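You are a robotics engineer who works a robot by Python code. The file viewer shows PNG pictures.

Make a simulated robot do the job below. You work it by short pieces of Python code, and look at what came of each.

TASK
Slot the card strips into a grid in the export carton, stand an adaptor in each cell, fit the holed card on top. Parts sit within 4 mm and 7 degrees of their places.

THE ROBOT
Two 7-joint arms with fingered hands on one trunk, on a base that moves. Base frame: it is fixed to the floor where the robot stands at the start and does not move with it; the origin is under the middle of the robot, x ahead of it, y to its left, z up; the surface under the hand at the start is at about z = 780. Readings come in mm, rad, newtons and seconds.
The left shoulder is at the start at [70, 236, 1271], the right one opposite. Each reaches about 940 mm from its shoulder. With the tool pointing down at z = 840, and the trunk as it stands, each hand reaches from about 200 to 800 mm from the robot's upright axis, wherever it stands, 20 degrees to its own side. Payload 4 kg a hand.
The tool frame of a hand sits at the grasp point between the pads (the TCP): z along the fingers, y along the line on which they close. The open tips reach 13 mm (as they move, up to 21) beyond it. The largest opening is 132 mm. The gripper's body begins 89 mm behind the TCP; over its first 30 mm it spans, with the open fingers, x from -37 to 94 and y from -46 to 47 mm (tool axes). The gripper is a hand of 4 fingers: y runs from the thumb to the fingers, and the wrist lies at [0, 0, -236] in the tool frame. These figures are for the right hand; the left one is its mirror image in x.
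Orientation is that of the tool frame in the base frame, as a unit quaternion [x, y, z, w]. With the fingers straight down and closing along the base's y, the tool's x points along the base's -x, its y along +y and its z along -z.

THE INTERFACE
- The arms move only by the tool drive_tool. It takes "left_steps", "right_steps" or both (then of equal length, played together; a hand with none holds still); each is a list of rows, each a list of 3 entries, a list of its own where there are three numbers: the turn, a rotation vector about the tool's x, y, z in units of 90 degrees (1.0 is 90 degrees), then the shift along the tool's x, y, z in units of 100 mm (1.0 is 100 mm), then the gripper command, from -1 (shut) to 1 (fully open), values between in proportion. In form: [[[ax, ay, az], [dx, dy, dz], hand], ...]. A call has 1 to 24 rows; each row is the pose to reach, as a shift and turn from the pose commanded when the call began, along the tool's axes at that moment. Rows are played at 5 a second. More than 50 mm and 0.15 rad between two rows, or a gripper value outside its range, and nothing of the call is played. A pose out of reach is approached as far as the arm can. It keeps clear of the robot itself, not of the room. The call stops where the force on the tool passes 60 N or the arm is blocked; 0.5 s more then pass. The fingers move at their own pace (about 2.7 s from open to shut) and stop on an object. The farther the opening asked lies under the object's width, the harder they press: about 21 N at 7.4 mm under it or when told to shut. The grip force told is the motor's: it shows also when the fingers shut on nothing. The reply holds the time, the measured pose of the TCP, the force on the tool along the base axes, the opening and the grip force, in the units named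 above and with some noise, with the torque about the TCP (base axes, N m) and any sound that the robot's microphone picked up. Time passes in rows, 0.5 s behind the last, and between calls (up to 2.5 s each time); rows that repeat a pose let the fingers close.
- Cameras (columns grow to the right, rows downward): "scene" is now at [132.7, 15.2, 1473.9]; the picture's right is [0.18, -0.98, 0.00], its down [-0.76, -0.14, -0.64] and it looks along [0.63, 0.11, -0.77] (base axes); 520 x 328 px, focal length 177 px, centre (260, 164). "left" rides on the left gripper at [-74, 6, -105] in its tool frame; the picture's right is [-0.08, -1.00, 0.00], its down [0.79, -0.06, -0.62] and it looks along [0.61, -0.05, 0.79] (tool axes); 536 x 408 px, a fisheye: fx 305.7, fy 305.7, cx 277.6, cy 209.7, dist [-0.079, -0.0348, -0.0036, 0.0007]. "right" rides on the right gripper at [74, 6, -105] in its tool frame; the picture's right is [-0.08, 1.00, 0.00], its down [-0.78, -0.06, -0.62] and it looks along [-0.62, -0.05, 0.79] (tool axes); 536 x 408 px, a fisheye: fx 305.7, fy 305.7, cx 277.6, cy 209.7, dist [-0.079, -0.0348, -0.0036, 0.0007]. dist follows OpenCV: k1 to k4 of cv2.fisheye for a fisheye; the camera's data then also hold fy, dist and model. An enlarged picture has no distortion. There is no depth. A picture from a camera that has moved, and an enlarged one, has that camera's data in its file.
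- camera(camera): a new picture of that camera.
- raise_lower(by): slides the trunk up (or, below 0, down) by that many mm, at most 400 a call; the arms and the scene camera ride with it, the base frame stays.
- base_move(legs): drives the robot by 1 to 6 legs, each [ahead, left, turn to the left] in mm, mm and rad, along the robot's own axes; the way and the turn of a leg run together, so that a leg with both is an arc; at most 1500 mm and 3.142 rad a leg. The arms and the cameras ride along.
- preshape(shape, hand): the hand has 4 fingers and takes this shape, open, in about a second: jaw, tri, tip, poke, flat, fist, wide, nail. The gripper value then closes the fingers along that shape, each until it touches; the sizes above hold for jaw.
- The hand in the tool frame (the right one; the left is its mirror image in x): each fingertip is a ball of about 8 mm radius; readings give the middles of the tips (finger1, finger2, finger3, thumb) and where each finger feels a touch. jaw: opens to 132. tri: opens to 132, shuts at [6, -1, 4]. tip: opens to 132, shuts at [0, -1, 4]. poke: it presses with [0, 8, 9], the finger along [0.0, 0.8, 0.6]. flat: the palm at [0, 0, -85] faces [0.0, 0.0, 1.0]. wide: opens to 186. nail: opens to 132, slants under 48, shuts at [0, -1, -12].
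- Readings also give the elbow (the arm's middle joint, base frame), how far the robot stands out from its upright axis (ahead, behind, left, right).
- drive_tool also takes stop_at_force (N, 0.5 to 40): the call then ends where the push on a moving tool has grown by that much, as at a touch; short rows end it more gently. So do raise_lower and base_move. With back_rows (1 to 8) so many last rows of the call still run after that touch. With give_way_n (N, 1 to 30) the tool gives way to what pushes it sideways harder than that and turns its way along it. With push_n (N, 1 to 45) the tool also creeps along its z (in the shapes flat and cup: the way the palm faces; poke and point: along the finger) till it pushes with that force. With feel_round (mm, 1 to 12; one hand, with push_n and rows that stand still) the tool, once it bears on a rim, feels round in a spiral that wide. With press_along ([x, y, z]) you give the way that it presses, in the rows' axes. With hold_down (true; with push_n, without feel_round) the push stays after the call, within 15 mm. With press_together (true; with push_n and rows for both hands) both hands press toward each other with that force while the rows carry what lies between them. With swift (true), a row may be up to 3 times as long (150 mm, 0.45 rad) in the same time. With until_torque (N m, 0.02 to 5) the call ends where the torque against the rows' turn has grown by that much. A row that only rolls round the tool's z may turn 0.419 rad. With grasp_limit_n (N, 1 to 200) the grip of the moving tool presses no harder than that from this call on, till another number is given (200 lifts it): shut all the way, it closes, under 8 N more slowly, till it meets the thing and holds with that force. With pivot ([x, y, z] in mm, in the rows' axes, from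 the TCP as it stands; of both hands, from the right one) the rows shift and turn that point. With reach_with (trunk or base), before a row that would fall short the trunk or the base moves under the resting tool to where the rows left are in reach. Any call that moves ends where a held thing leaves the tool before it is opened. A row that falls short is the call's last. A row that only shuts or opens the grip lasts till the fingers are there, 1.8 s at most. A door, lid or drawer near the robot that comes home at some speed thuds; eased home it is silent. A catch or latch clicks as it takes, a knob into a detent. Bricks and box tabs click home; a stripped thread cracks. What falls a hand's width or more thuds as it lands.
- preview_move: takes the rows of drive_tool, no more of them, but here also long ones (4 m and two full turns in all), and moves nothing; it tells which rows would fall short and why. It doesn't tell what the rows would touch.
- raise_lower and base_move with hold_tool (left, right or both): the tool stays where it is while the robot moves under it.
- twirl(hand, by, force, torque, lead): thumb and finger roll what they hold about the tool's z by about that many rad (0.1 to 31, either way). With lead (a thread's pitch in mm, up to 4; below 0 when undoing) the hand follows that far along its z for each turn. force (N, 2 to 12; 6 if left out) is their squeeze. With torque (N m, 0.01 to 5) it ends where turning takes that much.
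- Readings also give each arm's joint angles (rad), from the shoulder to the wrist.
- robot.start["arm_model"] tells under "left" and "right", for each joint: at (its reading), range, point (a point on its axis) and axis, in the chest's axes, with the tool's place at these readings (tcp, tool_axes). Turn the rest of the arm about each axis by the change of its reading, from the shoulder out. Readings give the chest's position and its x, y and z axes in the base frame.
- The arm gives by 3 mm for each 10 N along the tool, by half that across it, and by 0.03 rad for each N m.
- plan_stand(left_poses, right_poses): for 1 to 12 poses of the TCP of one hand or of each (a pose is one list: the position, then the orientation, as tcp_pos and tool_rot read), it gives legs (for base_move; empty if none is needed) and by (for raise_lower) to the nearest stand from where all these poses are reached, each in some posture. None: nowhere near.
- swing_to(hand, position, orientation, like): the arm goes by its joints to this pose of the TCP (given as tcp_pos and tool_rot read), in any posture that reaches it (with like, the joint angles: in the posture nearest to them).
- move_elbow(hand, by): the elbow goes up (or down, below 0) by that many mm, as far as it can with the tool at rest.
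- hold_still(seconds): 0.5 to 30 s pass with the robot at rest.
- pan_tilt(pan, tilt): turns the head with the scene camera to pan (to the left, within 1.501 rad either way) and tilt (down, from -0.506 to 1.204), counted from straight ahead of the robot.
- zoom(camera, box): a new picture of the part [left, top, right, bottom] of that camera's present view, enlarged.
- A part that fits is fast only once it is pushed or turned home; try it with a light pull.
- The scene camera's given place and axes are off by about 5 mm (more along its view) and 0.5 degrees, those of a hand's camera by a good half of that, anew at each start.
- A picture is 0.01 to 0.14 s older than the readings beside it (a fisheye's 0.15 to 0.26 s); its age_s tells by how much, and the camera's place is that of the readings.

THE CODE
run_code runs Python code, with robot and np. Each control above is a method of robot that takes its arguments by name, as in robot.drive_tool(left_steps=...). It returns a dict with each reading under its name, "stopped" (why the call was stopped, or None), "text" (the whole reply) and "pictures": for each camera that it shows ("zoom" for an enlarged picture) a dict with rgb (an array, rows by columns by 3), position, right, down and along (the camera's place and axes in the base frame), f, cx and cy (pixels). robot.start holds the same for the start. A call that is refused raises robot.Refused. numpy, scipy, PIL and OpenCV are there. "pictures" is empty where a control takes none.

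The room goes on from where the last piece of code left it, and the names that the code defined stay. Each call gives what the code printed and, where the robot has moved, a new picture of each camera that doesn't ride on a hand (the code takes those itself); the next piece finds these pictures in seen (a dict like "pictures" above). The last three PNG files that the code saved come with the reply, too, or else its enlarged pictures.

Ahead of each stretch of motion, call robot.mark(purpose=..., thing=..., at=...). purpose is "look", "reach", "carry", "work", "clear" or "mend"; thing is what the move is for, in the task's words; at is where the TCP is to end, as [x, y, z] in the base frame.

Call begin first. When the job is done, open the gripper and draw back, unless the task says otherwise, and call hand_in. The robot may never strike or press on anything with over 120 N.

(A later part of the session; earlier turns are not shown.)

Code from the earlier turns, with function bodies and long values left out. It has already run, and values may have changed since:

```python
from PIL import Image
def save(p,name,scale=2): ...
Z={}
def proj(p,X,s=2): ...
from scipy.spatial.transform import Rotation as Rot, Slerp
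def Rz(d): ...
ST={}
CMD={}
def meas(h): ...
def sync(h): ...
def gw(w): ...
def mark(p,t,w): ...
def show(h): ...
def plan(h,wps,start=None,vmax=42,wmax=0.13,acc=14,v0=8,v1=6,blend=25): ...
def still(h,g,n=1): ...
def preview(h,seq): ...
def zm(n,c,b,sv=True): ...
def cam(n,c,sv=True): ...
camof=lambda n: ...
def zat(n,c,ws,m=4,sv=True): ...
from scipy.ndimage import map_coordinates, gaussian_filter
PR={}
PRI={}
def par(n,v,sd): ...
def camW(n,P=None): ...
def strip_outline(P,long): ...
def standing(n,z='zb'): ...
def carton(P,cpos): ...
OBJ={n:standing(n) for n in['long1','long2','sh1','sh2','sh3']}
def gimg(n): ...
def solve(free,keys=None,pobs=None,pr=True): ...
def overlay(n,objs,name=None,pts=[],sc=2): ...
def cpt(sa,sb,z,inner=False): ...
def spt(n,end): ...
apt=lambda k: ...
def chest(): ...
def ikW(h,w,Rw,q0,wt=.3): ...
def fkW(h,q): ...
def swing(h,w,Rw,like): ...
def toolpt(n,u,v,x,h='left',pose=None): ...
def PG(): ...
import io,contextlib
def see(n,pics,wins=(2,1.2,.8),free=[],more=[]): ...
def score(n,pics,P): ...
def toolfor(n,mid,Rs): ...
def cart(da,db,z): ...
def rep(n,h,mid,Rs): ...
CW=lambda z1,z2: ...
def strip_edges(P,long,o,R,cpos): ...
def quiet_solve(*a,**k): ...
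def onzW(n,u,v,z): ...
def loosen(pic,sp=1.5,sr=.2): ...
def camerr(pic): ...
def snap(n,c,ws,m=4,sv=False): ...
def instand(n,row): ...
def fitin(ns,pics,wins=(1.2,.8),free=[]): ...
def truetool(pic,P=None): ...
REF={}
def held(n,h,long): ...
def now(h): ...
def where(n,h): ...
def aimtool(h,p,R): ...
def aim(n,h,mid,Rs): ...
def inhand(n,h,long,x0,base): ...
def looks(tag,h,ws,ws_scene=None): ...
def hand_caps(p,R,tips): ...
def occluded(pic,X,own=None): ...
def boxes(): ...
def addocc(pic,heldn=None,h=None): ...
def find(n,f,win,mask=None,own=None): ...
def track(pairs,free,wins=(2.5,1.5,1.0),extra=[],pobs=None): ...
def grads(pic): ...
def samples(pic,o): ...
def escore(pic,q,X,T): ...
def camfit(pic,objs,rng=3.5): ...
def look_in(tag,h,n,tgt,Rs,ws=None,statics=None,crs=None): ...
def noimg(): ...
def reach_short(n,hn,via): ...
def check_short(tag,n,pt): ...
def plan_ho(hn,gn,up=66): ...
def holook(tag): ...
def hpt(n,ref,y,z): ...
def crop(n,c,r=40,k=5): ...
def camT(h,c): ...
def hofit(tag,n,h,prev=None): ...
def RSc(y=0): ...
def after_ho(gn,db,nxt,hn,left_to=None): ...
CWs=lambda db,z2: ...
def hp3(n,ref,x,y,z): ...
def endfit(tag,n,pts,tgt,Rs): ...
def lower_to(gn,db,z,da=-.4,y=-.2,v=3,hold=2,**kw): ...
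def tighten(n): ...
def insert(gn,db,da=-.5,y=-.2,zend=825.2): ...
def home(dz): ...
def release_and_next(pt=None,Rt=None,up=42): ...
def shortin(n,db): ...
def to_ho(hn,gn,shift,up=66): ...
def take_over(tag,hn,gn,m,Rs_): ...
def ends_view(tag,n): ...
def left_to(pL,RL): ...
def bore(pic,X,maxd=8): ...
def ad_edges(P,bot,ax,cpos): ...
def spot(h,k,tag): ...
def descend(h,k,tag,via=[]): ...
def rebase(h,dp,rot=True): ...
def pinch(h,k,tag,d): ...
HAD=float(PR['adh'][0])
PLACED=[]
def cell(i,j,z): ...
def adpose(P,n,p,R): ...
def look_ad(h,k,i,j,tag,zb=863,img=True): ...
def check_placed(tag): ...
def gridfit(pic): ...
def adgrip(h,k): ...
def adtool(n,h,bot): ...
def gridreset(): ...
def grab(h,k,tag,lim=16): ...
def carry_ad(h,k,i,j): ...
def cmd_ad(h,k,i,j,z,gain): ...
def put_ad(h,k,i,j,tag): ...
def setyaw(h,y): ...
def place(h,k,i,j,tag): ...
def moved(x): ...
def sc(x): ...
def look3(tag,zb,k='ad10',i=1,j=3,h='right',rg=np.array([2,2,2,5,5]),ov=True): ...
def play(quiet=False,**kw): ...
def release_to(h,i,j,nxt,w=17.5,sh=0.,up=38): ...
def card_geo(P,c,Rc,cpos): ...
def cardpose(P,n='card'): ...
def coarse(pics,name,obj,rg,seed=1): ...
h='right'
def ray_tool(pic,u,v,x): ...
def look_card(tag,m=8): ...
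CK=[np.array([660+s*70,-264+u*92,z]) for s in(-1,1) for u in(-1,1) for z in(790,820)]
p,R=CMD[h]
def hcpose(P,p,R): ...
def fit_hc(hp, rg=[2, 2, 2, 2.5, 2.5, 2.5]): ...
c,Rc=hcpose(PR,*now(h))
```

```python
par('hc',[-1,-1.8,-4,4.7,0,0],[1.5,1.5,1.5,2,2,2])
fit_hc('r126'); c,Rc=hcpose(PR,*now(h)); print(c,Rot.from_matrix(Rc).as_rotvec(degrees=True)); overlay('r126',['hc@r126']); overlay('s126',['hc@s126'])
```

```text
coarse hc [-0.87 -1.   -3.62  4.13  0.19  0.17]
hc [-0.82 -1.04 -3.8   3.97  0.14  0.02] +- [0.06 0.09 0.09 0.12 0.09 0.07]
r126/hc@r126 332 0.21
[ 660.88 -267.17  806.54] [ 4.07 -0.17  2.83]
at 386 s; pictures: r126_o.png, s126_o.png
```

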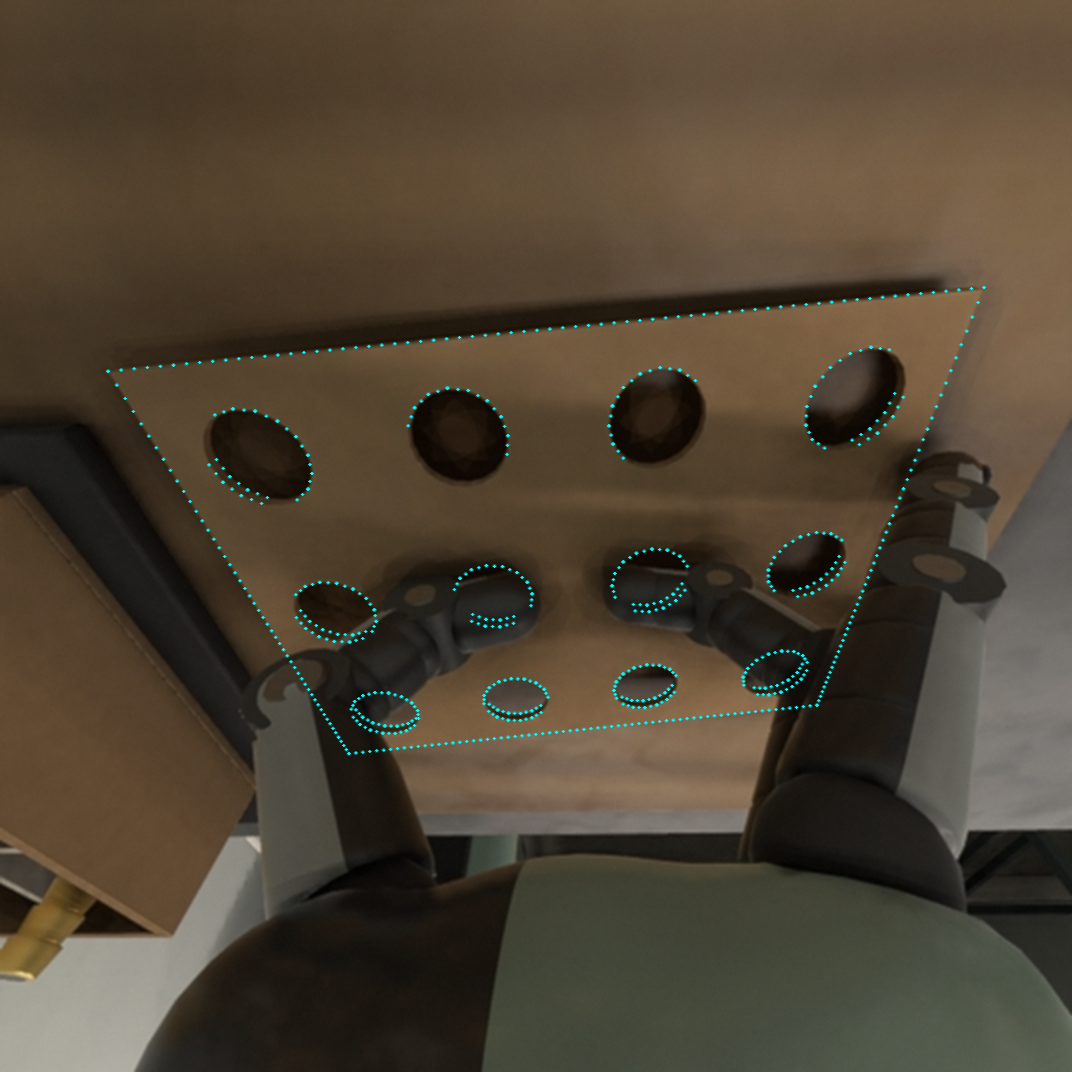

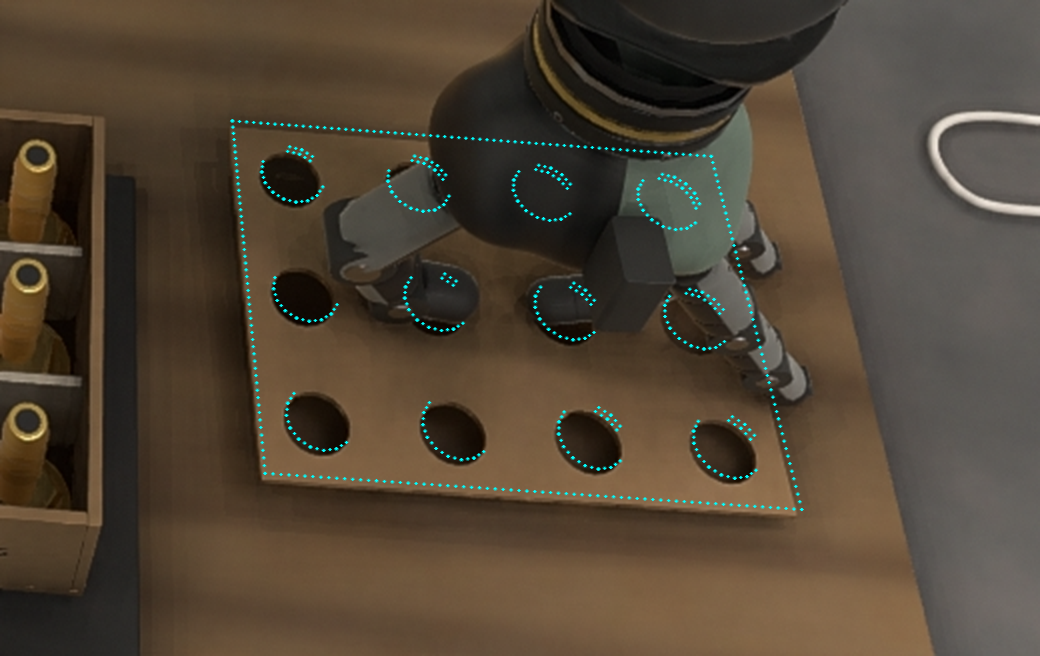

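```python
def card_tool(c,yaw):
    x=PR['hc'];Rin=Rot.from_rotvec(np.radians(x[3:])).as_matrix()@np.diag([1.,-1,-1]);R=Rz(yaw)@Rin.T
    return np.array(c)-R@x[:3],R
CMD[h]=(CMD[h][0]+[0,0,-1.],meas(h)[1])
pt,Rt=card_tool([660.5,-267,835],2.)
seq=plan(h,[(pt,Rt,-1)],vmax=7,wmax=.02,v0=2,v1=4,acc=3); print(len(seq))
ST.pop(h+'_touch',None); r=play(**{h:seq}); print(ST[h+'_fingertips'])
snap('r127','right',[meas(h)[0]+[s*55,u*100,0] for s in(-1,1) for u in(-1,1)],m=8); addocc('r127'); fit_hc('r127',[1,1,1.5,2,1.5,1]); overlay('r127',['hc@r127'])
```

```text
6
right W[ 661.31 -268.98  829.7 ] err[-0.04 -0.7  -1.58] rot[ 0.16 -0.08 -0.19] F[ 0.34 -0.29 -0.1 ] open 15.4 gf 5.1 q[ 1.69  0.43 -2.16  1.76 -1.08 -0.02 -1.97] stop=None t=387.3
  | right_touch: [-, [-0.2, 9.7, -3.3], [-23.7, 85.7, 2.7], [-0.2, -12.8, -2.9]]
[[23.1, 92.2, -2.8], [0.9, 14.9, -9.5], [-22.8, 91.2, -3.3], [0.8, -18.6, -11.6]]
coarse hc [-0.85 -0.81 -3.4   4.07  0.32  0.07]
hc [-0.81 -0.96 -3.38  3.88  0.31 -0.01] +- [0.06 0.09 0.09 0.11 0.1  0.07]
r127/hc@r127 333 0.24
at 387 s; pictures: scene, r127_o.png
```

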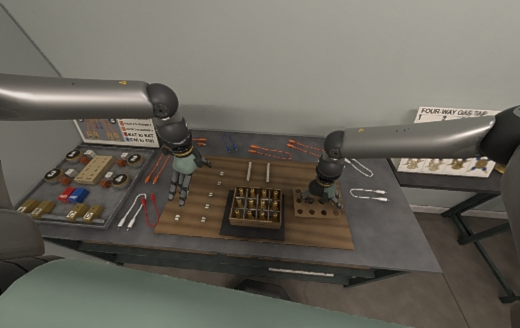

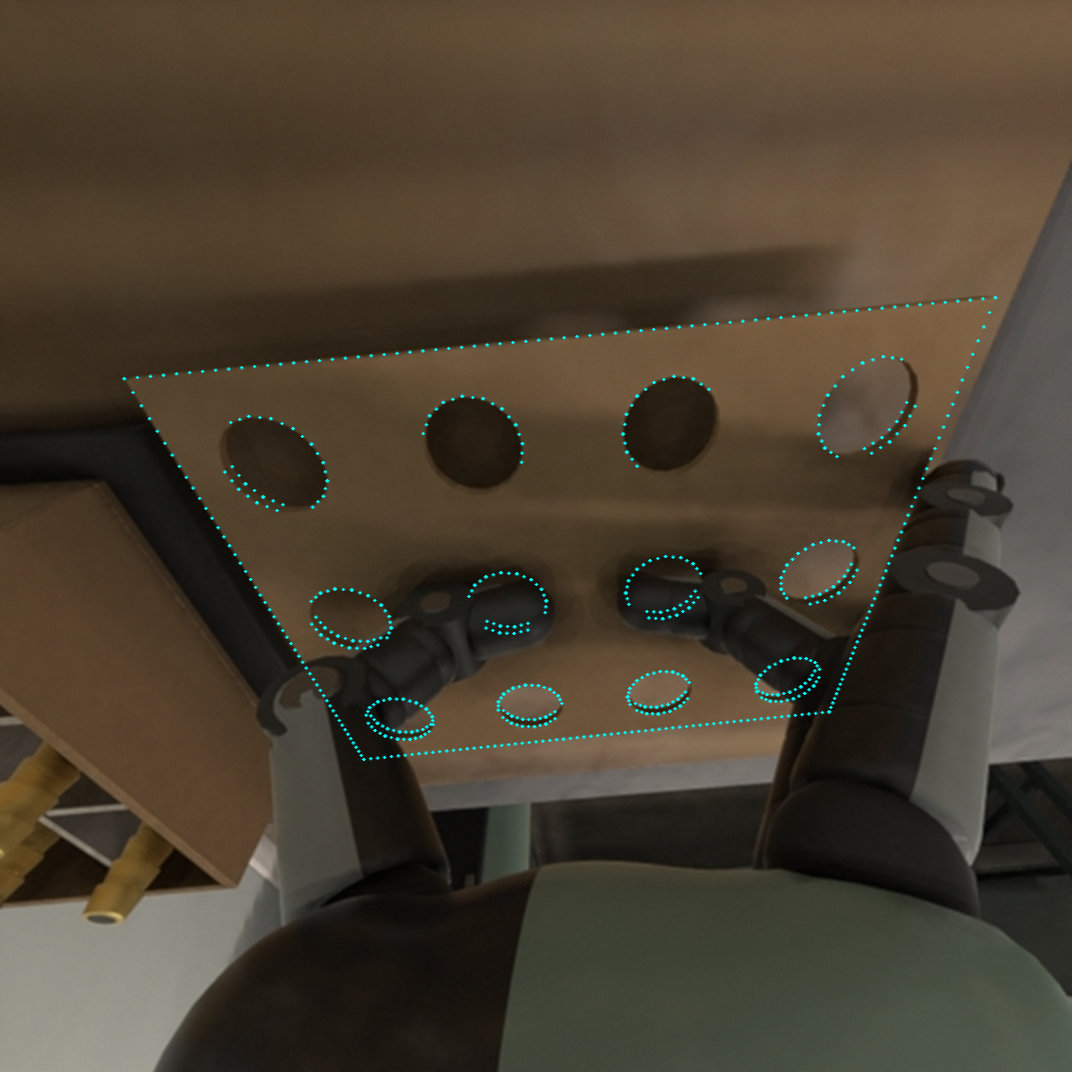

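```python
def cap(pic,u,v,r=22):
    im=np.array(Image.fromarray(Z[pic]['rgb']).resize((Z[pic]['rgb'].shape[1]*2,Z[pic]['rgb'].shape[0]*2),Image.BICUBIC)).astype(float)
    a=im[v-r:v+r+1,u-r:u+r+1]; g=a[...,0]-a[...,2]; g=gaussian_filter(g,1.2); c0=np.median(g[r-3:r+4,r-3:r+4]); lo=np.percentile(g,15)
    from scipy.ndimage import label,center_of_mass
    L,_=label(g>(c0+lo)/2); m=L==L[r,r]; y,x=center_of_mass(m); return u-r+x+.5,v-r+y+.5,m.sum()
for pic,pts,r in [('r124',[(216,620),(936,586)],44),('r125',[(254,605),(924,570)],44),('r126',[(420,595),(718,578)],22),('r127',[(436,601),(733,585)],22)]:
    for u,v in pts:
        uu,vv,n_=cap(pic,u,v,r); print(pic,round(uu,1),round(vv,1),n_,ray_tool(pic,uu,vv,9.))
```

```text
r124 216.1 617.4 1988 [  9.   -42.62 -14.68]
r124 936.6 584.4 1525 [  9.    40.75 -16.48]
r125 255.1 605.1 2070 [  9.   -40.48 -15.04]
r125 925.4 570.0 1523 [  9.    36.26 -16.08]
r126 419.9 594.3 429 [  9.   -39.65 -14.94]
r126 719.9 577.5 316 [  9.    36.38 -15.41]
r127 435.4 601.2 429 [  9.   -39.34 -14.61]
r127 734.0 585.2 305 [  9.    36.68 -15.2 ]
at 387 s; pictures: none, as the robot has not moved
```

```python
yawc=PR['carton'][2]
pt,Rt=card_tool(cart(0,0,879.5),yawc); p0=CMD[h][0]; mark('carry','holed card',pt-[0,0,4])
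seq=plan(h,[([p0[0]-3,p0[1]+18,pt[2]+6],None,-1,20),([pt[0],pt[1]-12,pt[2]+6],Rt,-1,32),(pt,Rt,-1,12)],blend=24,v0=5,v1=3,acc=9); print(len(seq)); print(np.array([s[0] for s in seq]).round(0).tolist())
ST.pop(h+'_touch',None); r=play(**{h:seq+[seq[-1]]*2}); print(ST[h+'_fingertips'])
def look_hc(tag,ov=True):
    pts=CW(800,882); pics=['r'+tag,'s'+tag,'l'+tag]
    snap(pics[0],'right',[cart(s*75,u*100,878) for s in(-1,1) for u in(-1,1)],m=8); snap(pics[1],'scene',pts,m=8); snap(pics[2],'left',pts,m=8)
    for p in pics: addocc(p); Z[p]['boxes']=[]
    for p in pics: save(Z[p],p+'.png')
look_hc('128')
```

```text
13
[[661.0, -265.0, 839.0], [660.0, -260.0, 855.0], [659.0, -253.0, 871.0], [657.0, -240.0, 880.0], [652.0, -216.0, 882.0], [647.0, -186.0, 882.0], [642.0, -157.0, 882.0], [637.0, -127.0, 882.0], [632.0, -98.0, 882.0], [628.0, -72.0, 882.0], [624.0, -53.0, 882.0], [624.0, -42.0, 879.0], [624.0, -36.0, 876.0]]
right W[623.43 -33.4  875.3 ] err[-0.08  2.57 -0.89] rot[ 0.13  0.14 -0.15] F[-0.32  0.8  -0.1 ] open 15.4 gf 5.0 q[ 1.69 -0.11 -1.96  1.57 -1.24  0.12 -1.55] stop=None t=390.4
  | right_touch: [-, [-0.3, 9.6, -2.8], [-22.5, 86.0, 2.4], [-0.9, -13.2, -3.2]]
[[23.1, 92.2, -2.8], [0.9, 14.9, -9.5], [-22.8, 91.2, -3.3], [0.8, -18.6, -11.6]]
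at 390 s; pictures: scene, r128.png, s128.png, l128.png
```

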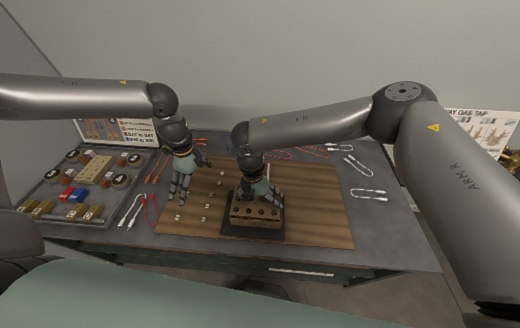

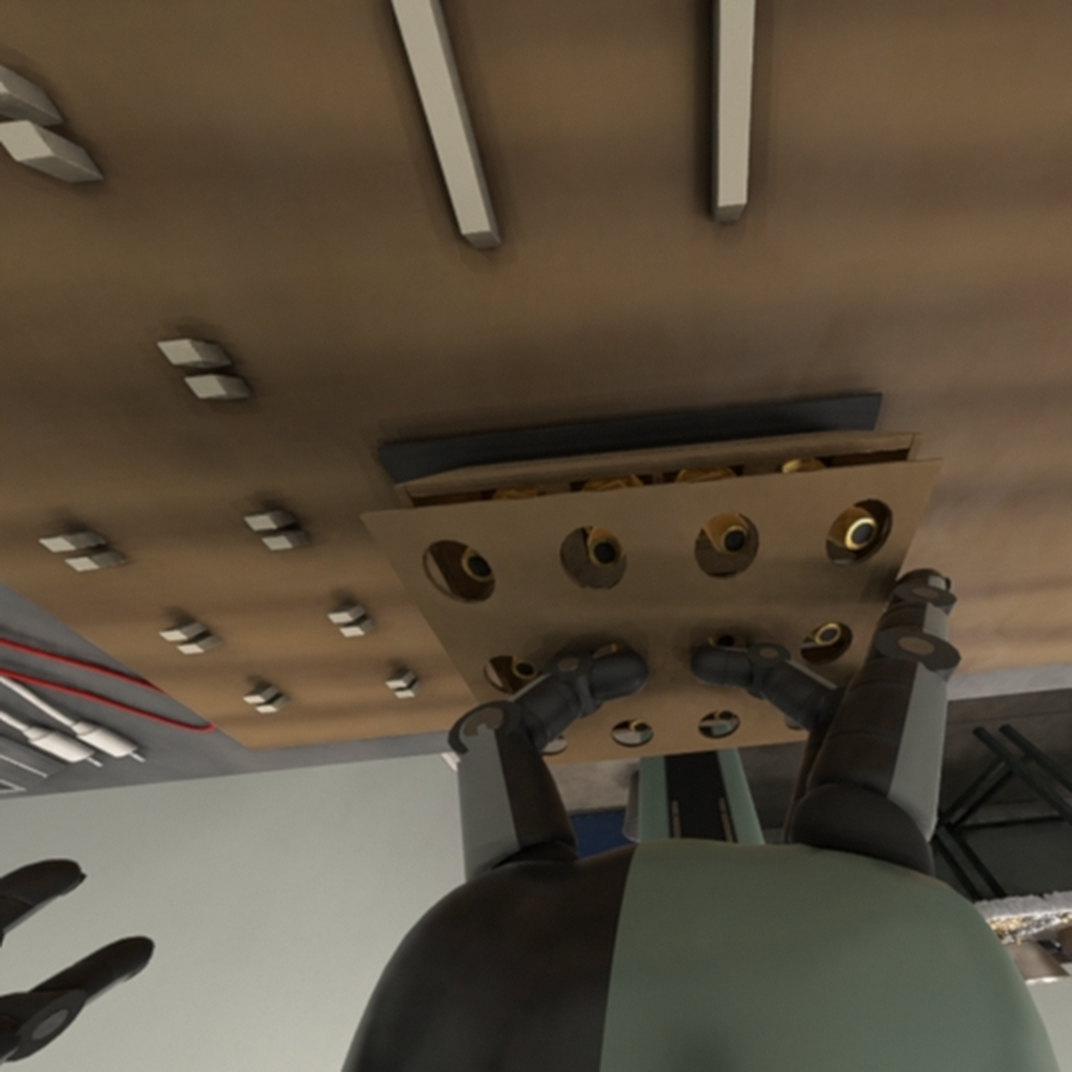

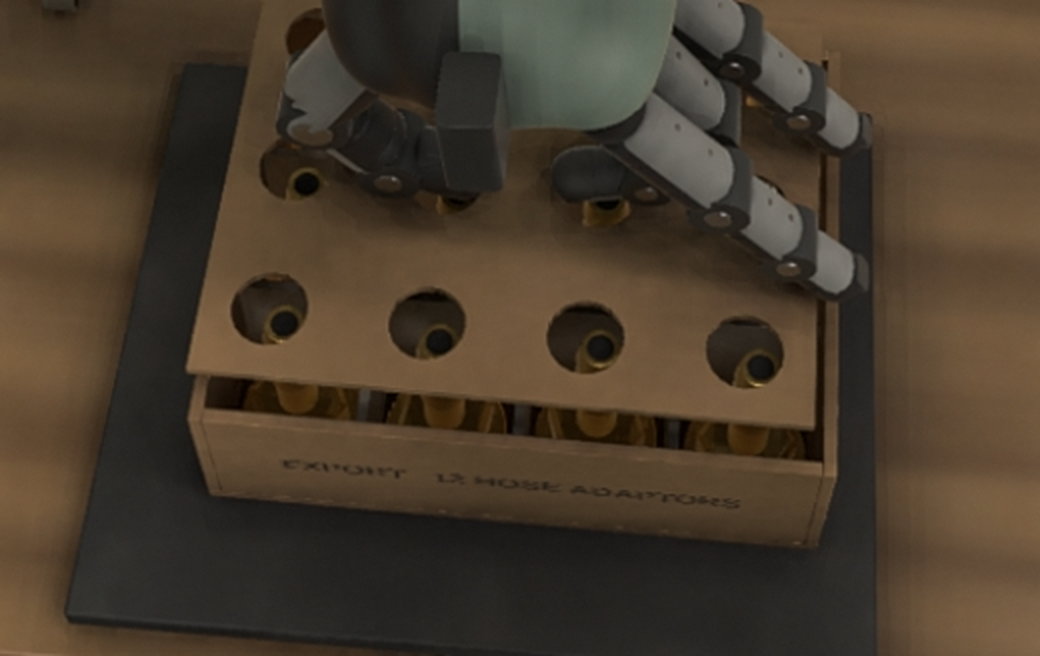

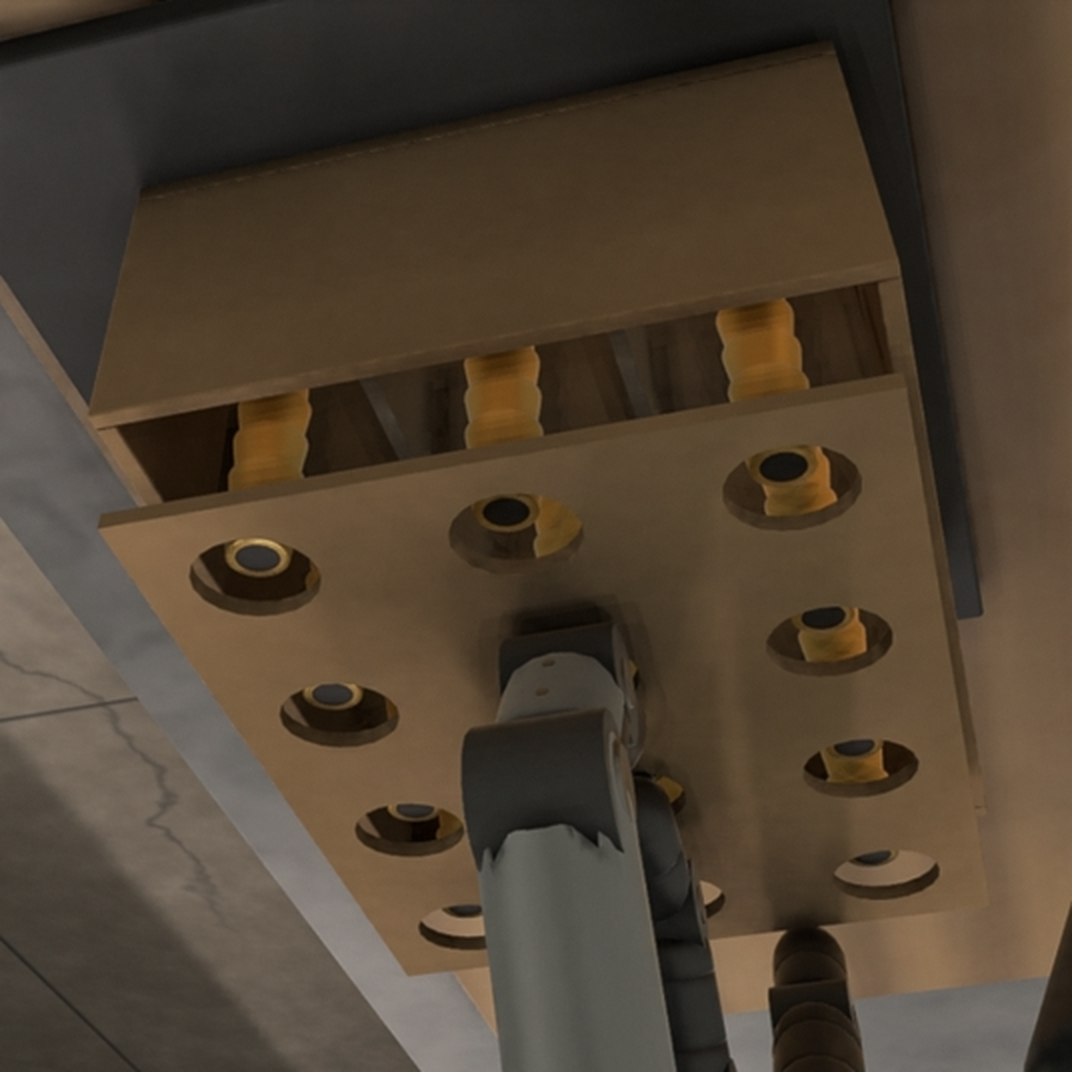

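```python
ORDER=[(0,1),(1,1),(2,1),(0,2),(1,2),(0,0),(1,0),(2,0),(2,2),(0,3),(1,3),(2,3)]
OFF=[[-2.5,-0.1],[-0.5,-0.4],[0.5,-0.0],[0.1,-0.3],[2.0,1.1],[-0.8,-0.2],[-1.4,0.6],[0.3,-0.4],[0.4,-0.6],[-1.7,-1.5],[0.2,-0.1],[-1.9,-1.5]]
STEM={ij:q+[o[0],o[1],HAD] for ij,q,o in zip(ORDER,PLACED,OFF)}
def fit_card(tag,cams='rsl',init=None,vis=None,ov=True):
    pics=[c+tag for c in cams]
    if init is None:
        c,Rc=hcpose(PR,*meas(h)); rv=Rot.from_matrix(Rc).as_rotvec(degrees=True); init=[*c,rv[2],rv[0],rv[1]]
    par('card',init,[3,3,3,2,2,2])
    def setbox():
        c,Rc=cardpose(PR)
        for p in pics: Z[p]['boxes']=[('card',c-Rc[:,2]*1.5,Rc,np.array([66.5,89,2.]))]
    setbox()
    for p in pics:
        g=Z[p]['pg']
        if p[0]=='s':
            PR[g]=np.array([-.42,.15,-.1,-.02,-.02,.1]); PRI[g]=(PR[g].copy(),np.array([1,1,.5,.08,.08,.12]))
            with contextlib.redirect_stdout(io.StringIO()): track([(p,'carton')],[g],wins=(1.5,.8),pobs=[])
        else: camfit(p,['carton'])
    coarse([p for p in pics if p[0]!='r'],'card','card',[3,3,2.5,1,1,1]); setbox()
    po=[]
    for p in pics:
        for ij in (vis or {}).get(p[0],[]):
            b=bore(p,STEM[ij],4)
            if b is not None: po.append((p,(lambda P,X=STEM[ij]:X),*b[1])); print(p,ij,(proj(camW(p),STEM[ij])[0]-b[1]).round(1),end='; ')
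    print()
    track([(p,o) for p in pics for o in('card','carton')],['card']+[Z[p]['pg'] for p in pics],wins=(1.5,1.,.7),pobs=po)
    d=PR['card']-[*PR['carton'][:2],871.2+3,PR['carton'][2],0,0]; print('card off (a,b,gap over stems,yaw,tilts)',d)
    if ov:
        for p in pics: overlay(p,['card','carton'],pts=[STEM[ij] for ij in (vis or {}).get(p[0],[])])
    return d
VIS={'s':[(1,0),(0,0),(0,1),(0,2),(0,3)],'l':[(0,0),(1,0),(2,0),(0,1)],'r':[(2,0),(2,1),(2,2),(2,3),(1,3)]}
d=fit_card('128',vis=VIS)
```

```text
camfit r128 [-0.04 -0.29 -0.81] [-0.01  0.17 -0.01] [('carton', 157)]
camfit l128 [-0.85  1.87 -0.27] [ 0.03  0.02 -0.05] [('carton', 183)]
coarse card [622.99 -31.79 878.75  -0.2   -0.01  -0.25]
r128 (2, 0) [-1.3  0.3]; r128 (2, 1) [-1.6 -0. ]; r128 (2, 2) [-1.4 -0.7]; r128 (2, 3) [-0.7 -0.2]; s128 (1, 0) [0.1 0.9]; s128 (0, 0) [0.2 1. ]; s128 (0, 1) [0.1 0.7]; s128 (0, 2) [0.3 0.4]; s128 (0, 3) [ 0.4 -0. ]; l128 (0, 0) [ 1.3 -4.3]; l128 (1, 0) [ 1.  -4.3]; l128 (2, 0) [ 1.2 -4.8]; l128 (0, 1) [ 1.4 -3.9]; 
card [623.21 -31.54 878.63  -0.3    0.11  -0.12] +- [0.06 0.11 0.14 0.05 0.09 0.08]
r128/card 325 0.30; r128/carton 155 0.26; s128/card 150 0.36; s128/carton 198 0.17; l128/card 505 0.28; l128/carton 183 0.33; l128/(np.float64(257.96385542168673), np.float64(558.2530120481928)) 2 2.14; l128/(np.float64(506.5138888888889), np.float64(511.9861111111111)) 2 2.05; l128/(np.float64(783.6428571428571), np.float64(466.8333333333333)) 2 2.50
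card off (a,b,gap over stems,yaw,tilts) [ 0.49  3.25  4.43 -0.2   0.11 -0.12]
at 390 s; pictures: r128_o.png, s128_o.png, l128_o.png
```

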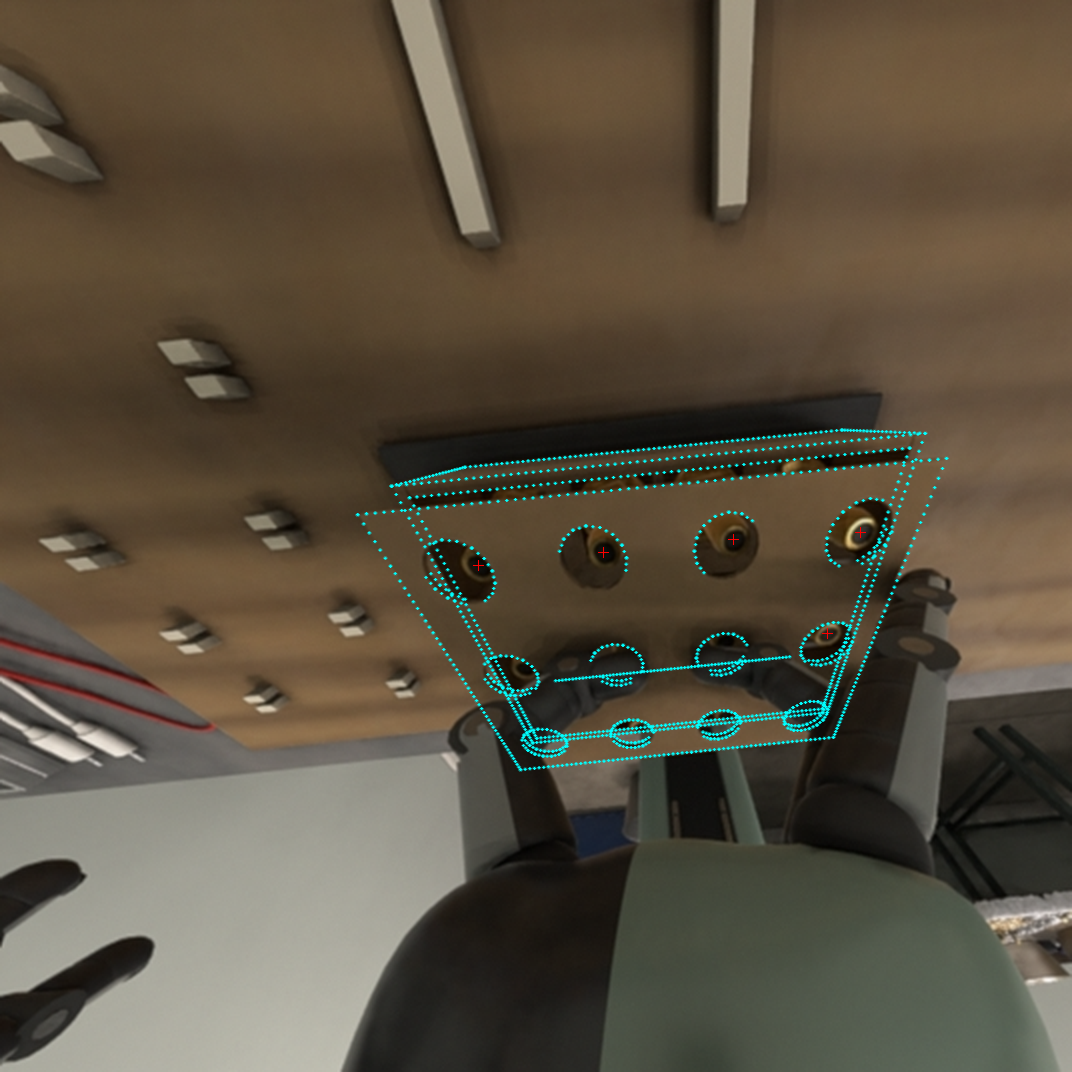

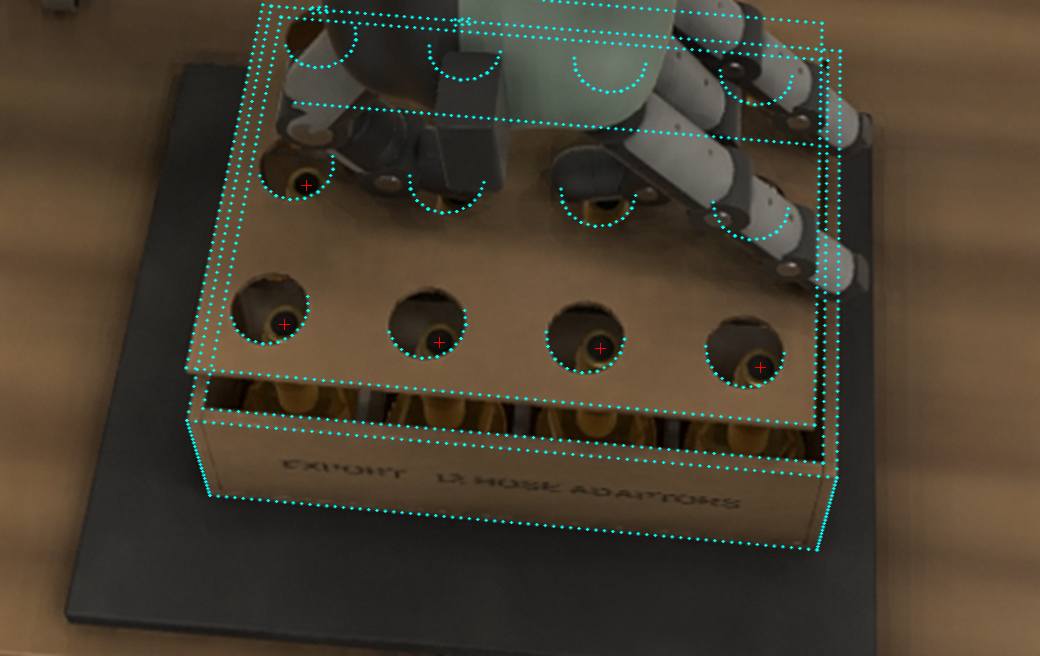

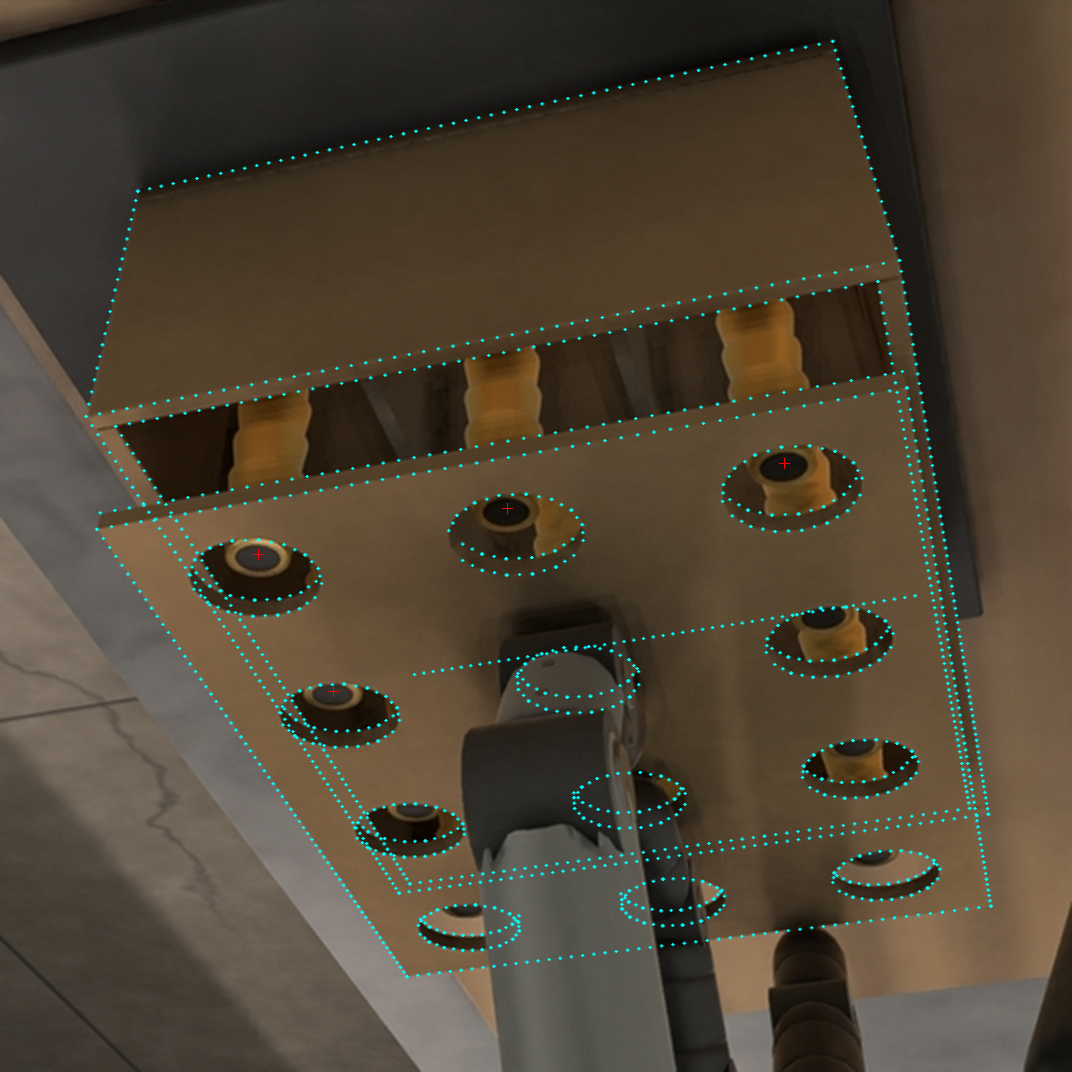

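```python
def nudge_card(d,gain,dz,rows=3):
    p,R=CMD[h]; dp=np.array([-d[0]*gain,-d[1]*gain,dz]); R2=Rz(-d[3]*gain)@R
    ST.pop(h+'_touch',None); r=play(**{h:[(p+dp*.6,R2,-1)]+[(p+dp,R2,-1)]*rows}); return r
c,Rc=cardpose(PR); REF[h]='r128'; pn,Rn=now(h); print('in hand',Rn.T@(c-pn),'true-cmd',pn-CMD[h][0],'true-read',pn-meas(h)[0])
nudge_card(d,.7,-2.5); look_hc('129'); d=fit_card('129',vis=VIS)
c,Rc=cardpose(PR); REF[h]='r129'; pn,Rn=now(h); print('in hand',Rn.T@(c-pn),'true-cmd',pn-CMD[h][0],'true-read',pn-meas(h)[0])
```

```text
in hand [-0.7  -1.03 -3.56] true-cmd [ 0.37  3.17 -1.05] true-read [ 0.45  0.6  -0.16]
right W[622.43 -36.66 872.6 ] err[-0.73  1.59 -1.09] rot[ 0.13  0.14 -0.29] F[-0.6  -0.78 -0.2 ] open 15.4 gf 4.6 q[ 1.68 -0.1  -1.96  1.58 -1.23  0.11 -1.55] stop=None t=391.7
  | right_touch: [-, [0.1, 10.7, -2.7], [-22.6, 86.6, 1.5], [-0.6, -13.3, -3.5]]
camfit r129 [-1.42 -0.18 -0.39] [-0.01  0.15 -0.07] [('carton', 130)]
camfit l129 [-0.92  1.43  0.35] [ 0.08 -0.02 -0.07] [('carton', 181)]
coarse card [622.42 -34.22 875.65  -0.25   0.15  -0.21]
r129 (2, 0) [-2.3 -0.1]; r129 (2, 1) [-3.4 -1. ]; r129 (2, 2) [-3.3 -0.9]; r129 (2, 3) [-5. -0.]; s129 (1, 0) [0.1 1.1]; s129 (0, 0) [0.4 0.9]; s129 (0, 1) [0.3 0.6]; s129 (0, 2) [0.2 0.3]; s129 (0, 3) [0.4 0.1]; l129 (0, 0) [ 1.6 -4.8]; l129 (1, 0) [ 1.5 -5.1]; l129 (2, 0) [ 1.3 -5.7]; l129 (0, 1) [ 1.6 -5. ]; 
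card [622.6  -34.21 875.47  -0.27   0.18  -0.1 ] +- [0.06 0.11 0.14 0.06 0.08 0.08]
r129/card 326 0.24; r129/carton 53 0.33; s129/card 166 0.38; s129/carton 178 0.16; l129/card 512 0.30; l129/carton 182 0.32; l129/(np.float64(257.35164835164835), np.float64(555.9560439560439)) 2 2.48; l129/(np.float64(505.7150837988827), np.float64(509.7932960893855)) 2 2.34; l129/(np.float64(783.1361256544502), np.float64(464.434554973822)) 2 2.36; l129/(np.float64(332.09774436090225), np.float64(692.7744360902255)) 2 2.59
card off (a,b,gap over stems,yaw,tilts) [-0.12  0.58  1.27 -0.17  0.18 -0.1 ]
in hand [-0.81 -0.89 -3.24] true-cmd [ 0.22  2.94 -1.4 ] true-read [ 0.95  1.35 -0.31]
at 392 s; pictures: scene, r129_o.png, s129_o.png, l129_o.png
```

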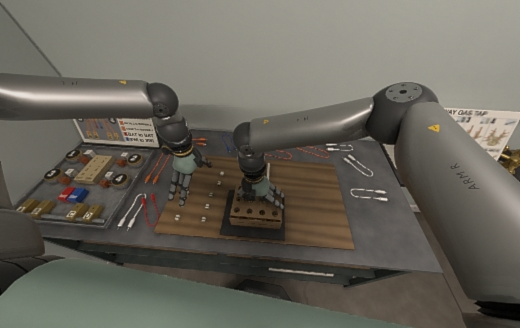

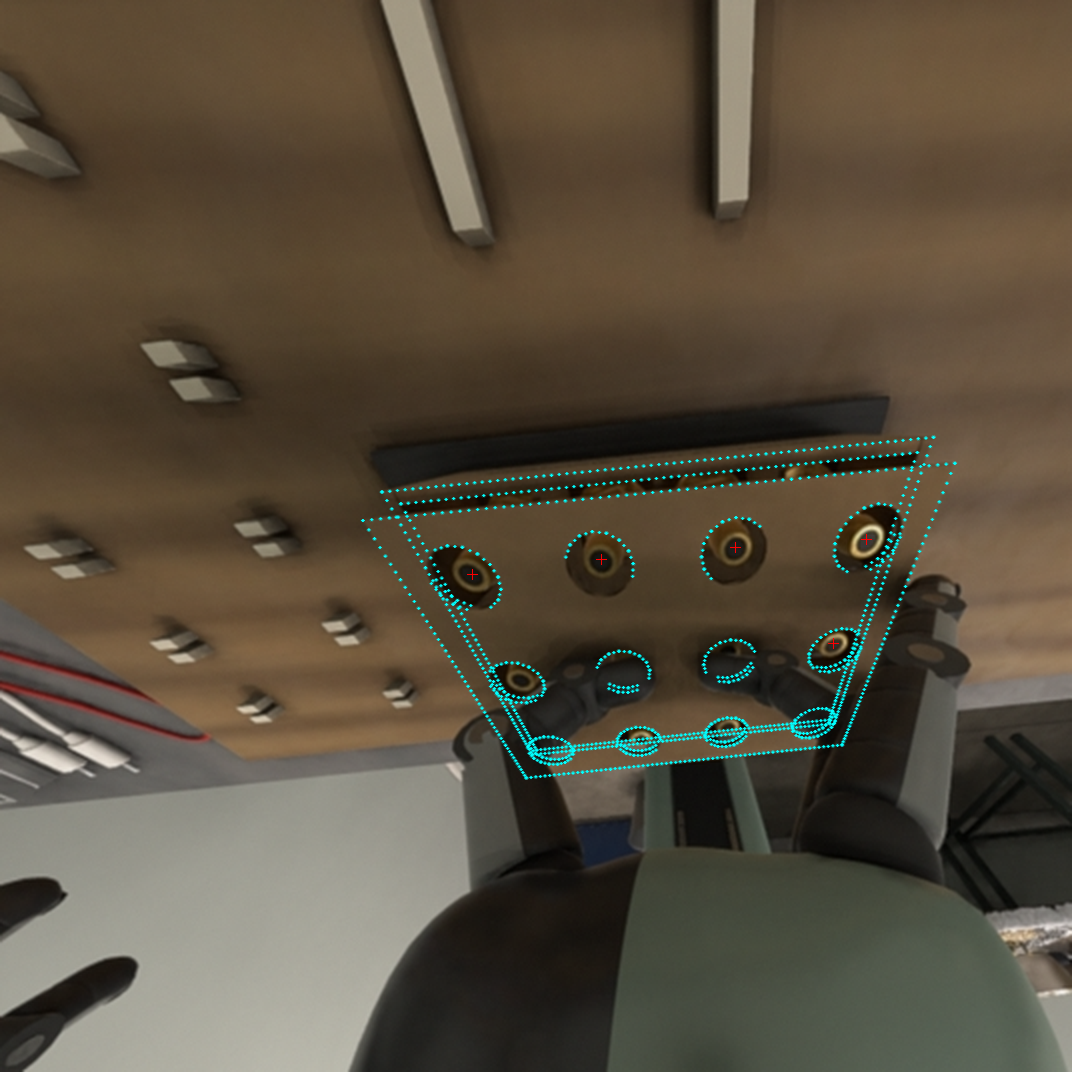

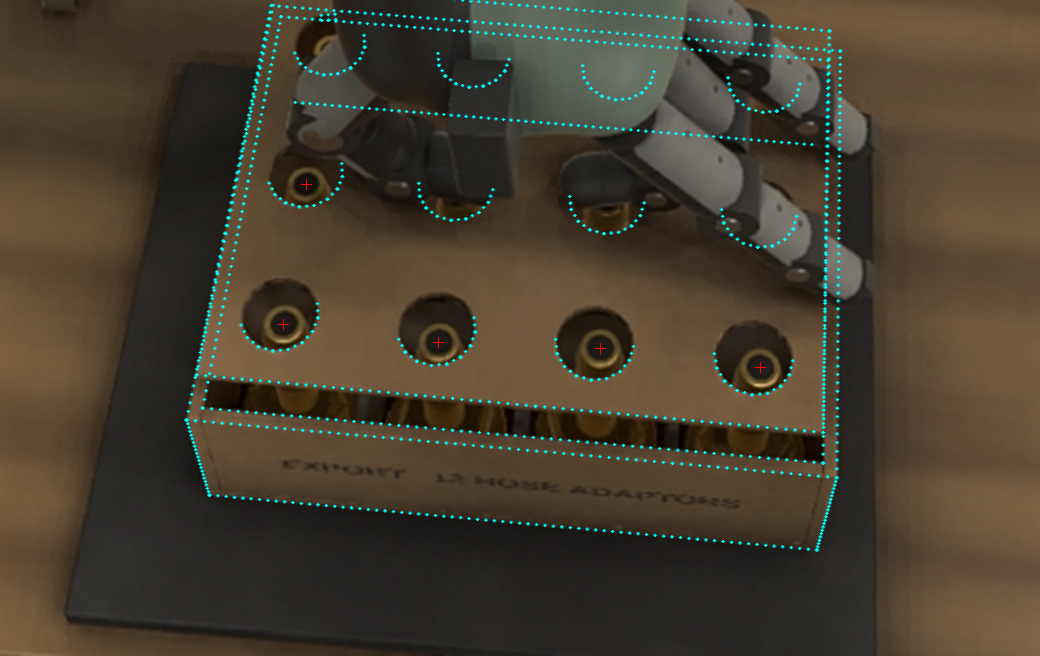

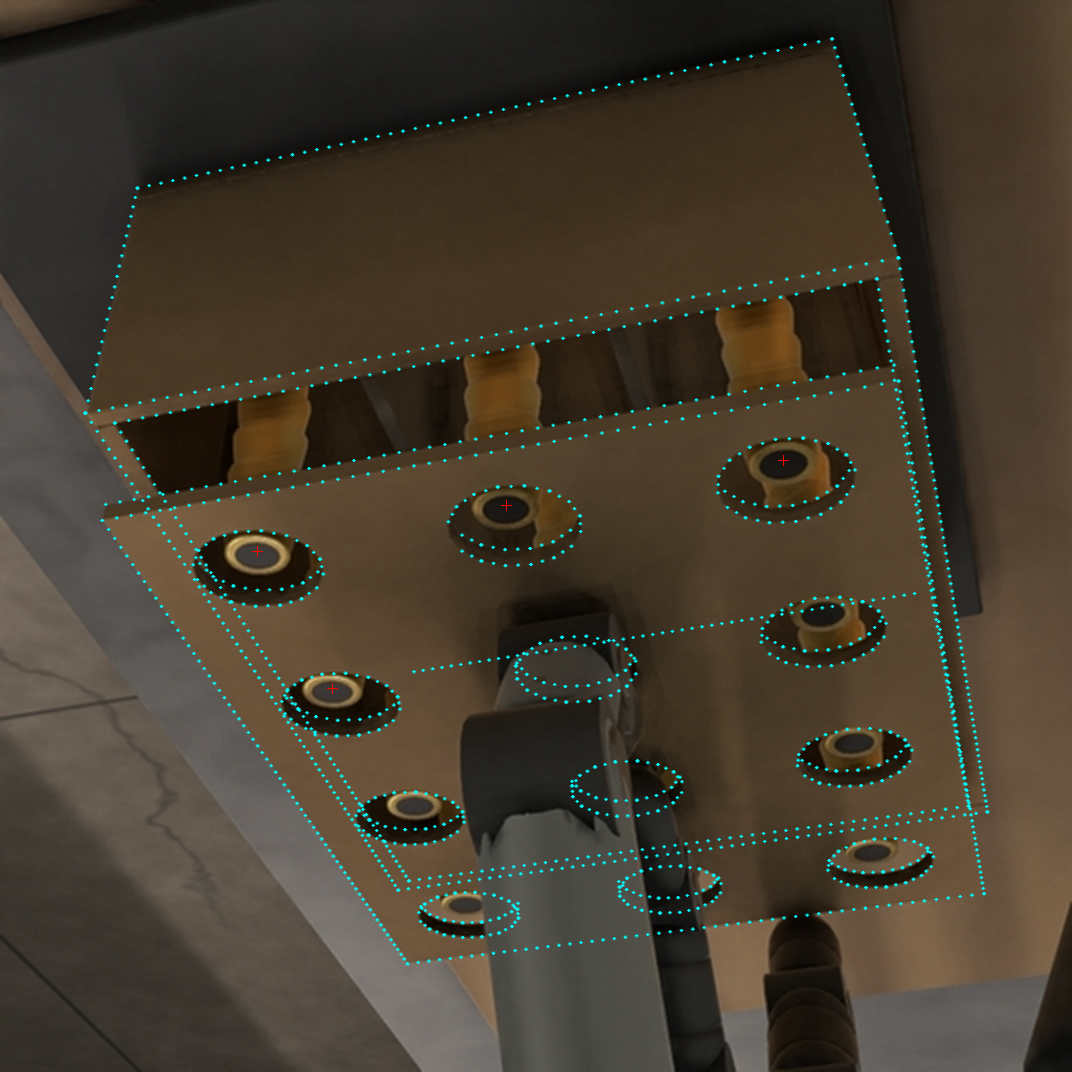

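```python
nudge_card(d,.8,0.,rows=2); look_hc('130'); d=fit_card('130',vis=VIS,ov=False)
import os
for f in ['r130.png','l130.png']: os.remove(f)
```

```text
right W[622.87 -36.97 872.5 ] err[-0.39  1.73 -1.19] rot[ 0.13  0.14 -0.43] F[-0.02 -0.51 -0.8 ] open 15.4 gf 5.2 q[ 1.68 -0.1  -1.96  1.57 -1.23  0.11 -1.55] stop=None t=392.4
  | right_touch: [-, [0.3, 10.5, -3.2], [-22.5, 86.5, 2.0], [-0.7, -13.0, -3.1]]
camfit r130 [-0.9   0.01 -0.94] [ 0.    0.23 -0.05] [('carton', 152)]
camfit l130 [-1.1   1.44  0.33] [ 0.08 -0.03 -0.02] [('carton', 180)]
coarse card [622.91 -34.42 875.39  -0.21   0.11  -0.23]
r130 (2, 0) [-3.   1.2]; r130 (2, 1) [-2.8  0.5]; r130 (2, 2) [-2.5 -0.5]; r130 (2, 3) [-3.4  1.4]; s130 (1, 0) [-0.1  1. ]; s130 (0, 0) [0.4 0.8]; s130 (0, 1) [0.3 0.6]; s130 (0, 2) [0.5 0.3]; s130 (0, 3) [ 0.2 -0. ]; l130 (0, 0) [ 1.8 -4.6]; l130 (1, 0) [ 1.3 -4.7]; l130 (2, 0) [ 1.5 -5.6]; l130 (0, 1) [ 1.5 -4.8]; 
card [623.17 -34.47 875.12  -0.25   0.17  -0.09] +- [0.06 0.11 0.14 0.05 0.08 0.08]
r130/card 325 0.24; r130/carton 153 0.24; s130/card 164 0.32; s130/carton 179 0.17; l130/card 507 0.30; l130/carton 181 0.32; l130/(np.float64(256.8435754189944), np.float64(555.7039106145252)) 2 2.55; l130/(np.float64(505.65168539325845), np.float64(509.2696629213483)) 2 1.98; l130/(np.float64(782.7938144329897), np.float64(464.29896907216494)) 2 2.23; l130/(np.float64(331.65185185185186), np.float64(692.5111111111111)) 2 2.58
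card off (a,b,gap over stems,yaw,tilts) [ 0.46  0.32  0.92 -0.15  0.17 -0.09]
at 392 s; pictures: scene, s130.png
```

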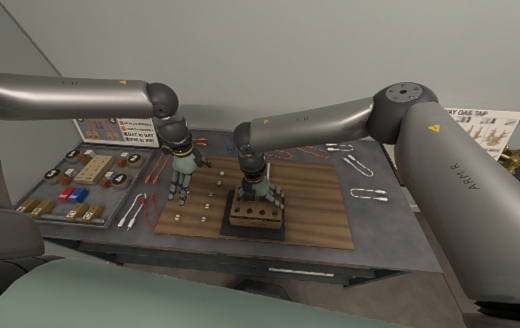

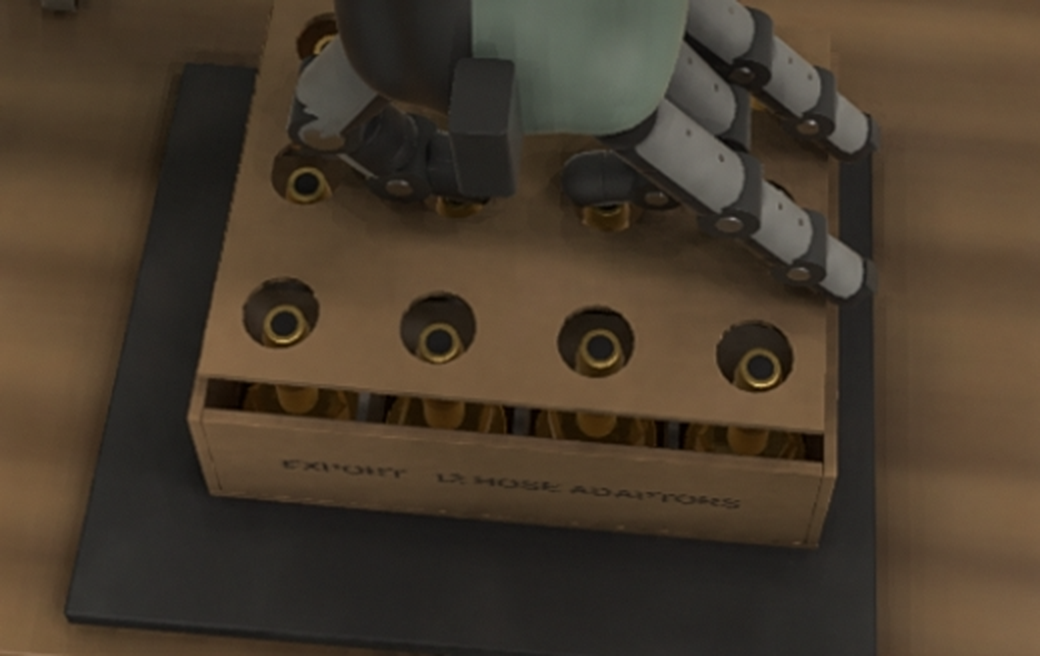

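```python
p,R=CMD[h]; p=p+[-.25,-.2,.2]; mark('clear','holed card',p+[0,0,30]); ST.pop(h+'_touch',None)
r=play(**{h:[(p,R,-1),(p,R,gw(24)),(p,R,gw(24)),(p+[0,0,3],R,gw(24)),(p+[0,0,10],R,gw(24))]}); print(r['text'][-200:])
look_hc('131')
```

```text
right W[624.37 -37.54 883.7 ] err[ 1.37  1.36 -0.19] rot[-0.11  0.05 -0.43] F[-0.17  0.14 -0.6 ] open 23.6 gf 0.0 q[ 1.72 -0.1  -1.97  1.59 -1.22  0.15 -1.54] stop=None t=394.7

stands out: [543.0, 288.0, 587.0, 296.0]
chest position: [192.5, -22.3, 1265.5]
chest axes: [[0.988, 0.1541, -0.0035], [-0.1541, 0.988, -0.0017], [0.0032, 0.0023, 1.0]]
head pan, tilt: [0.176, 0.878]
at 395 s; pictures: scene, r131.png, s131.png, l131.png
```

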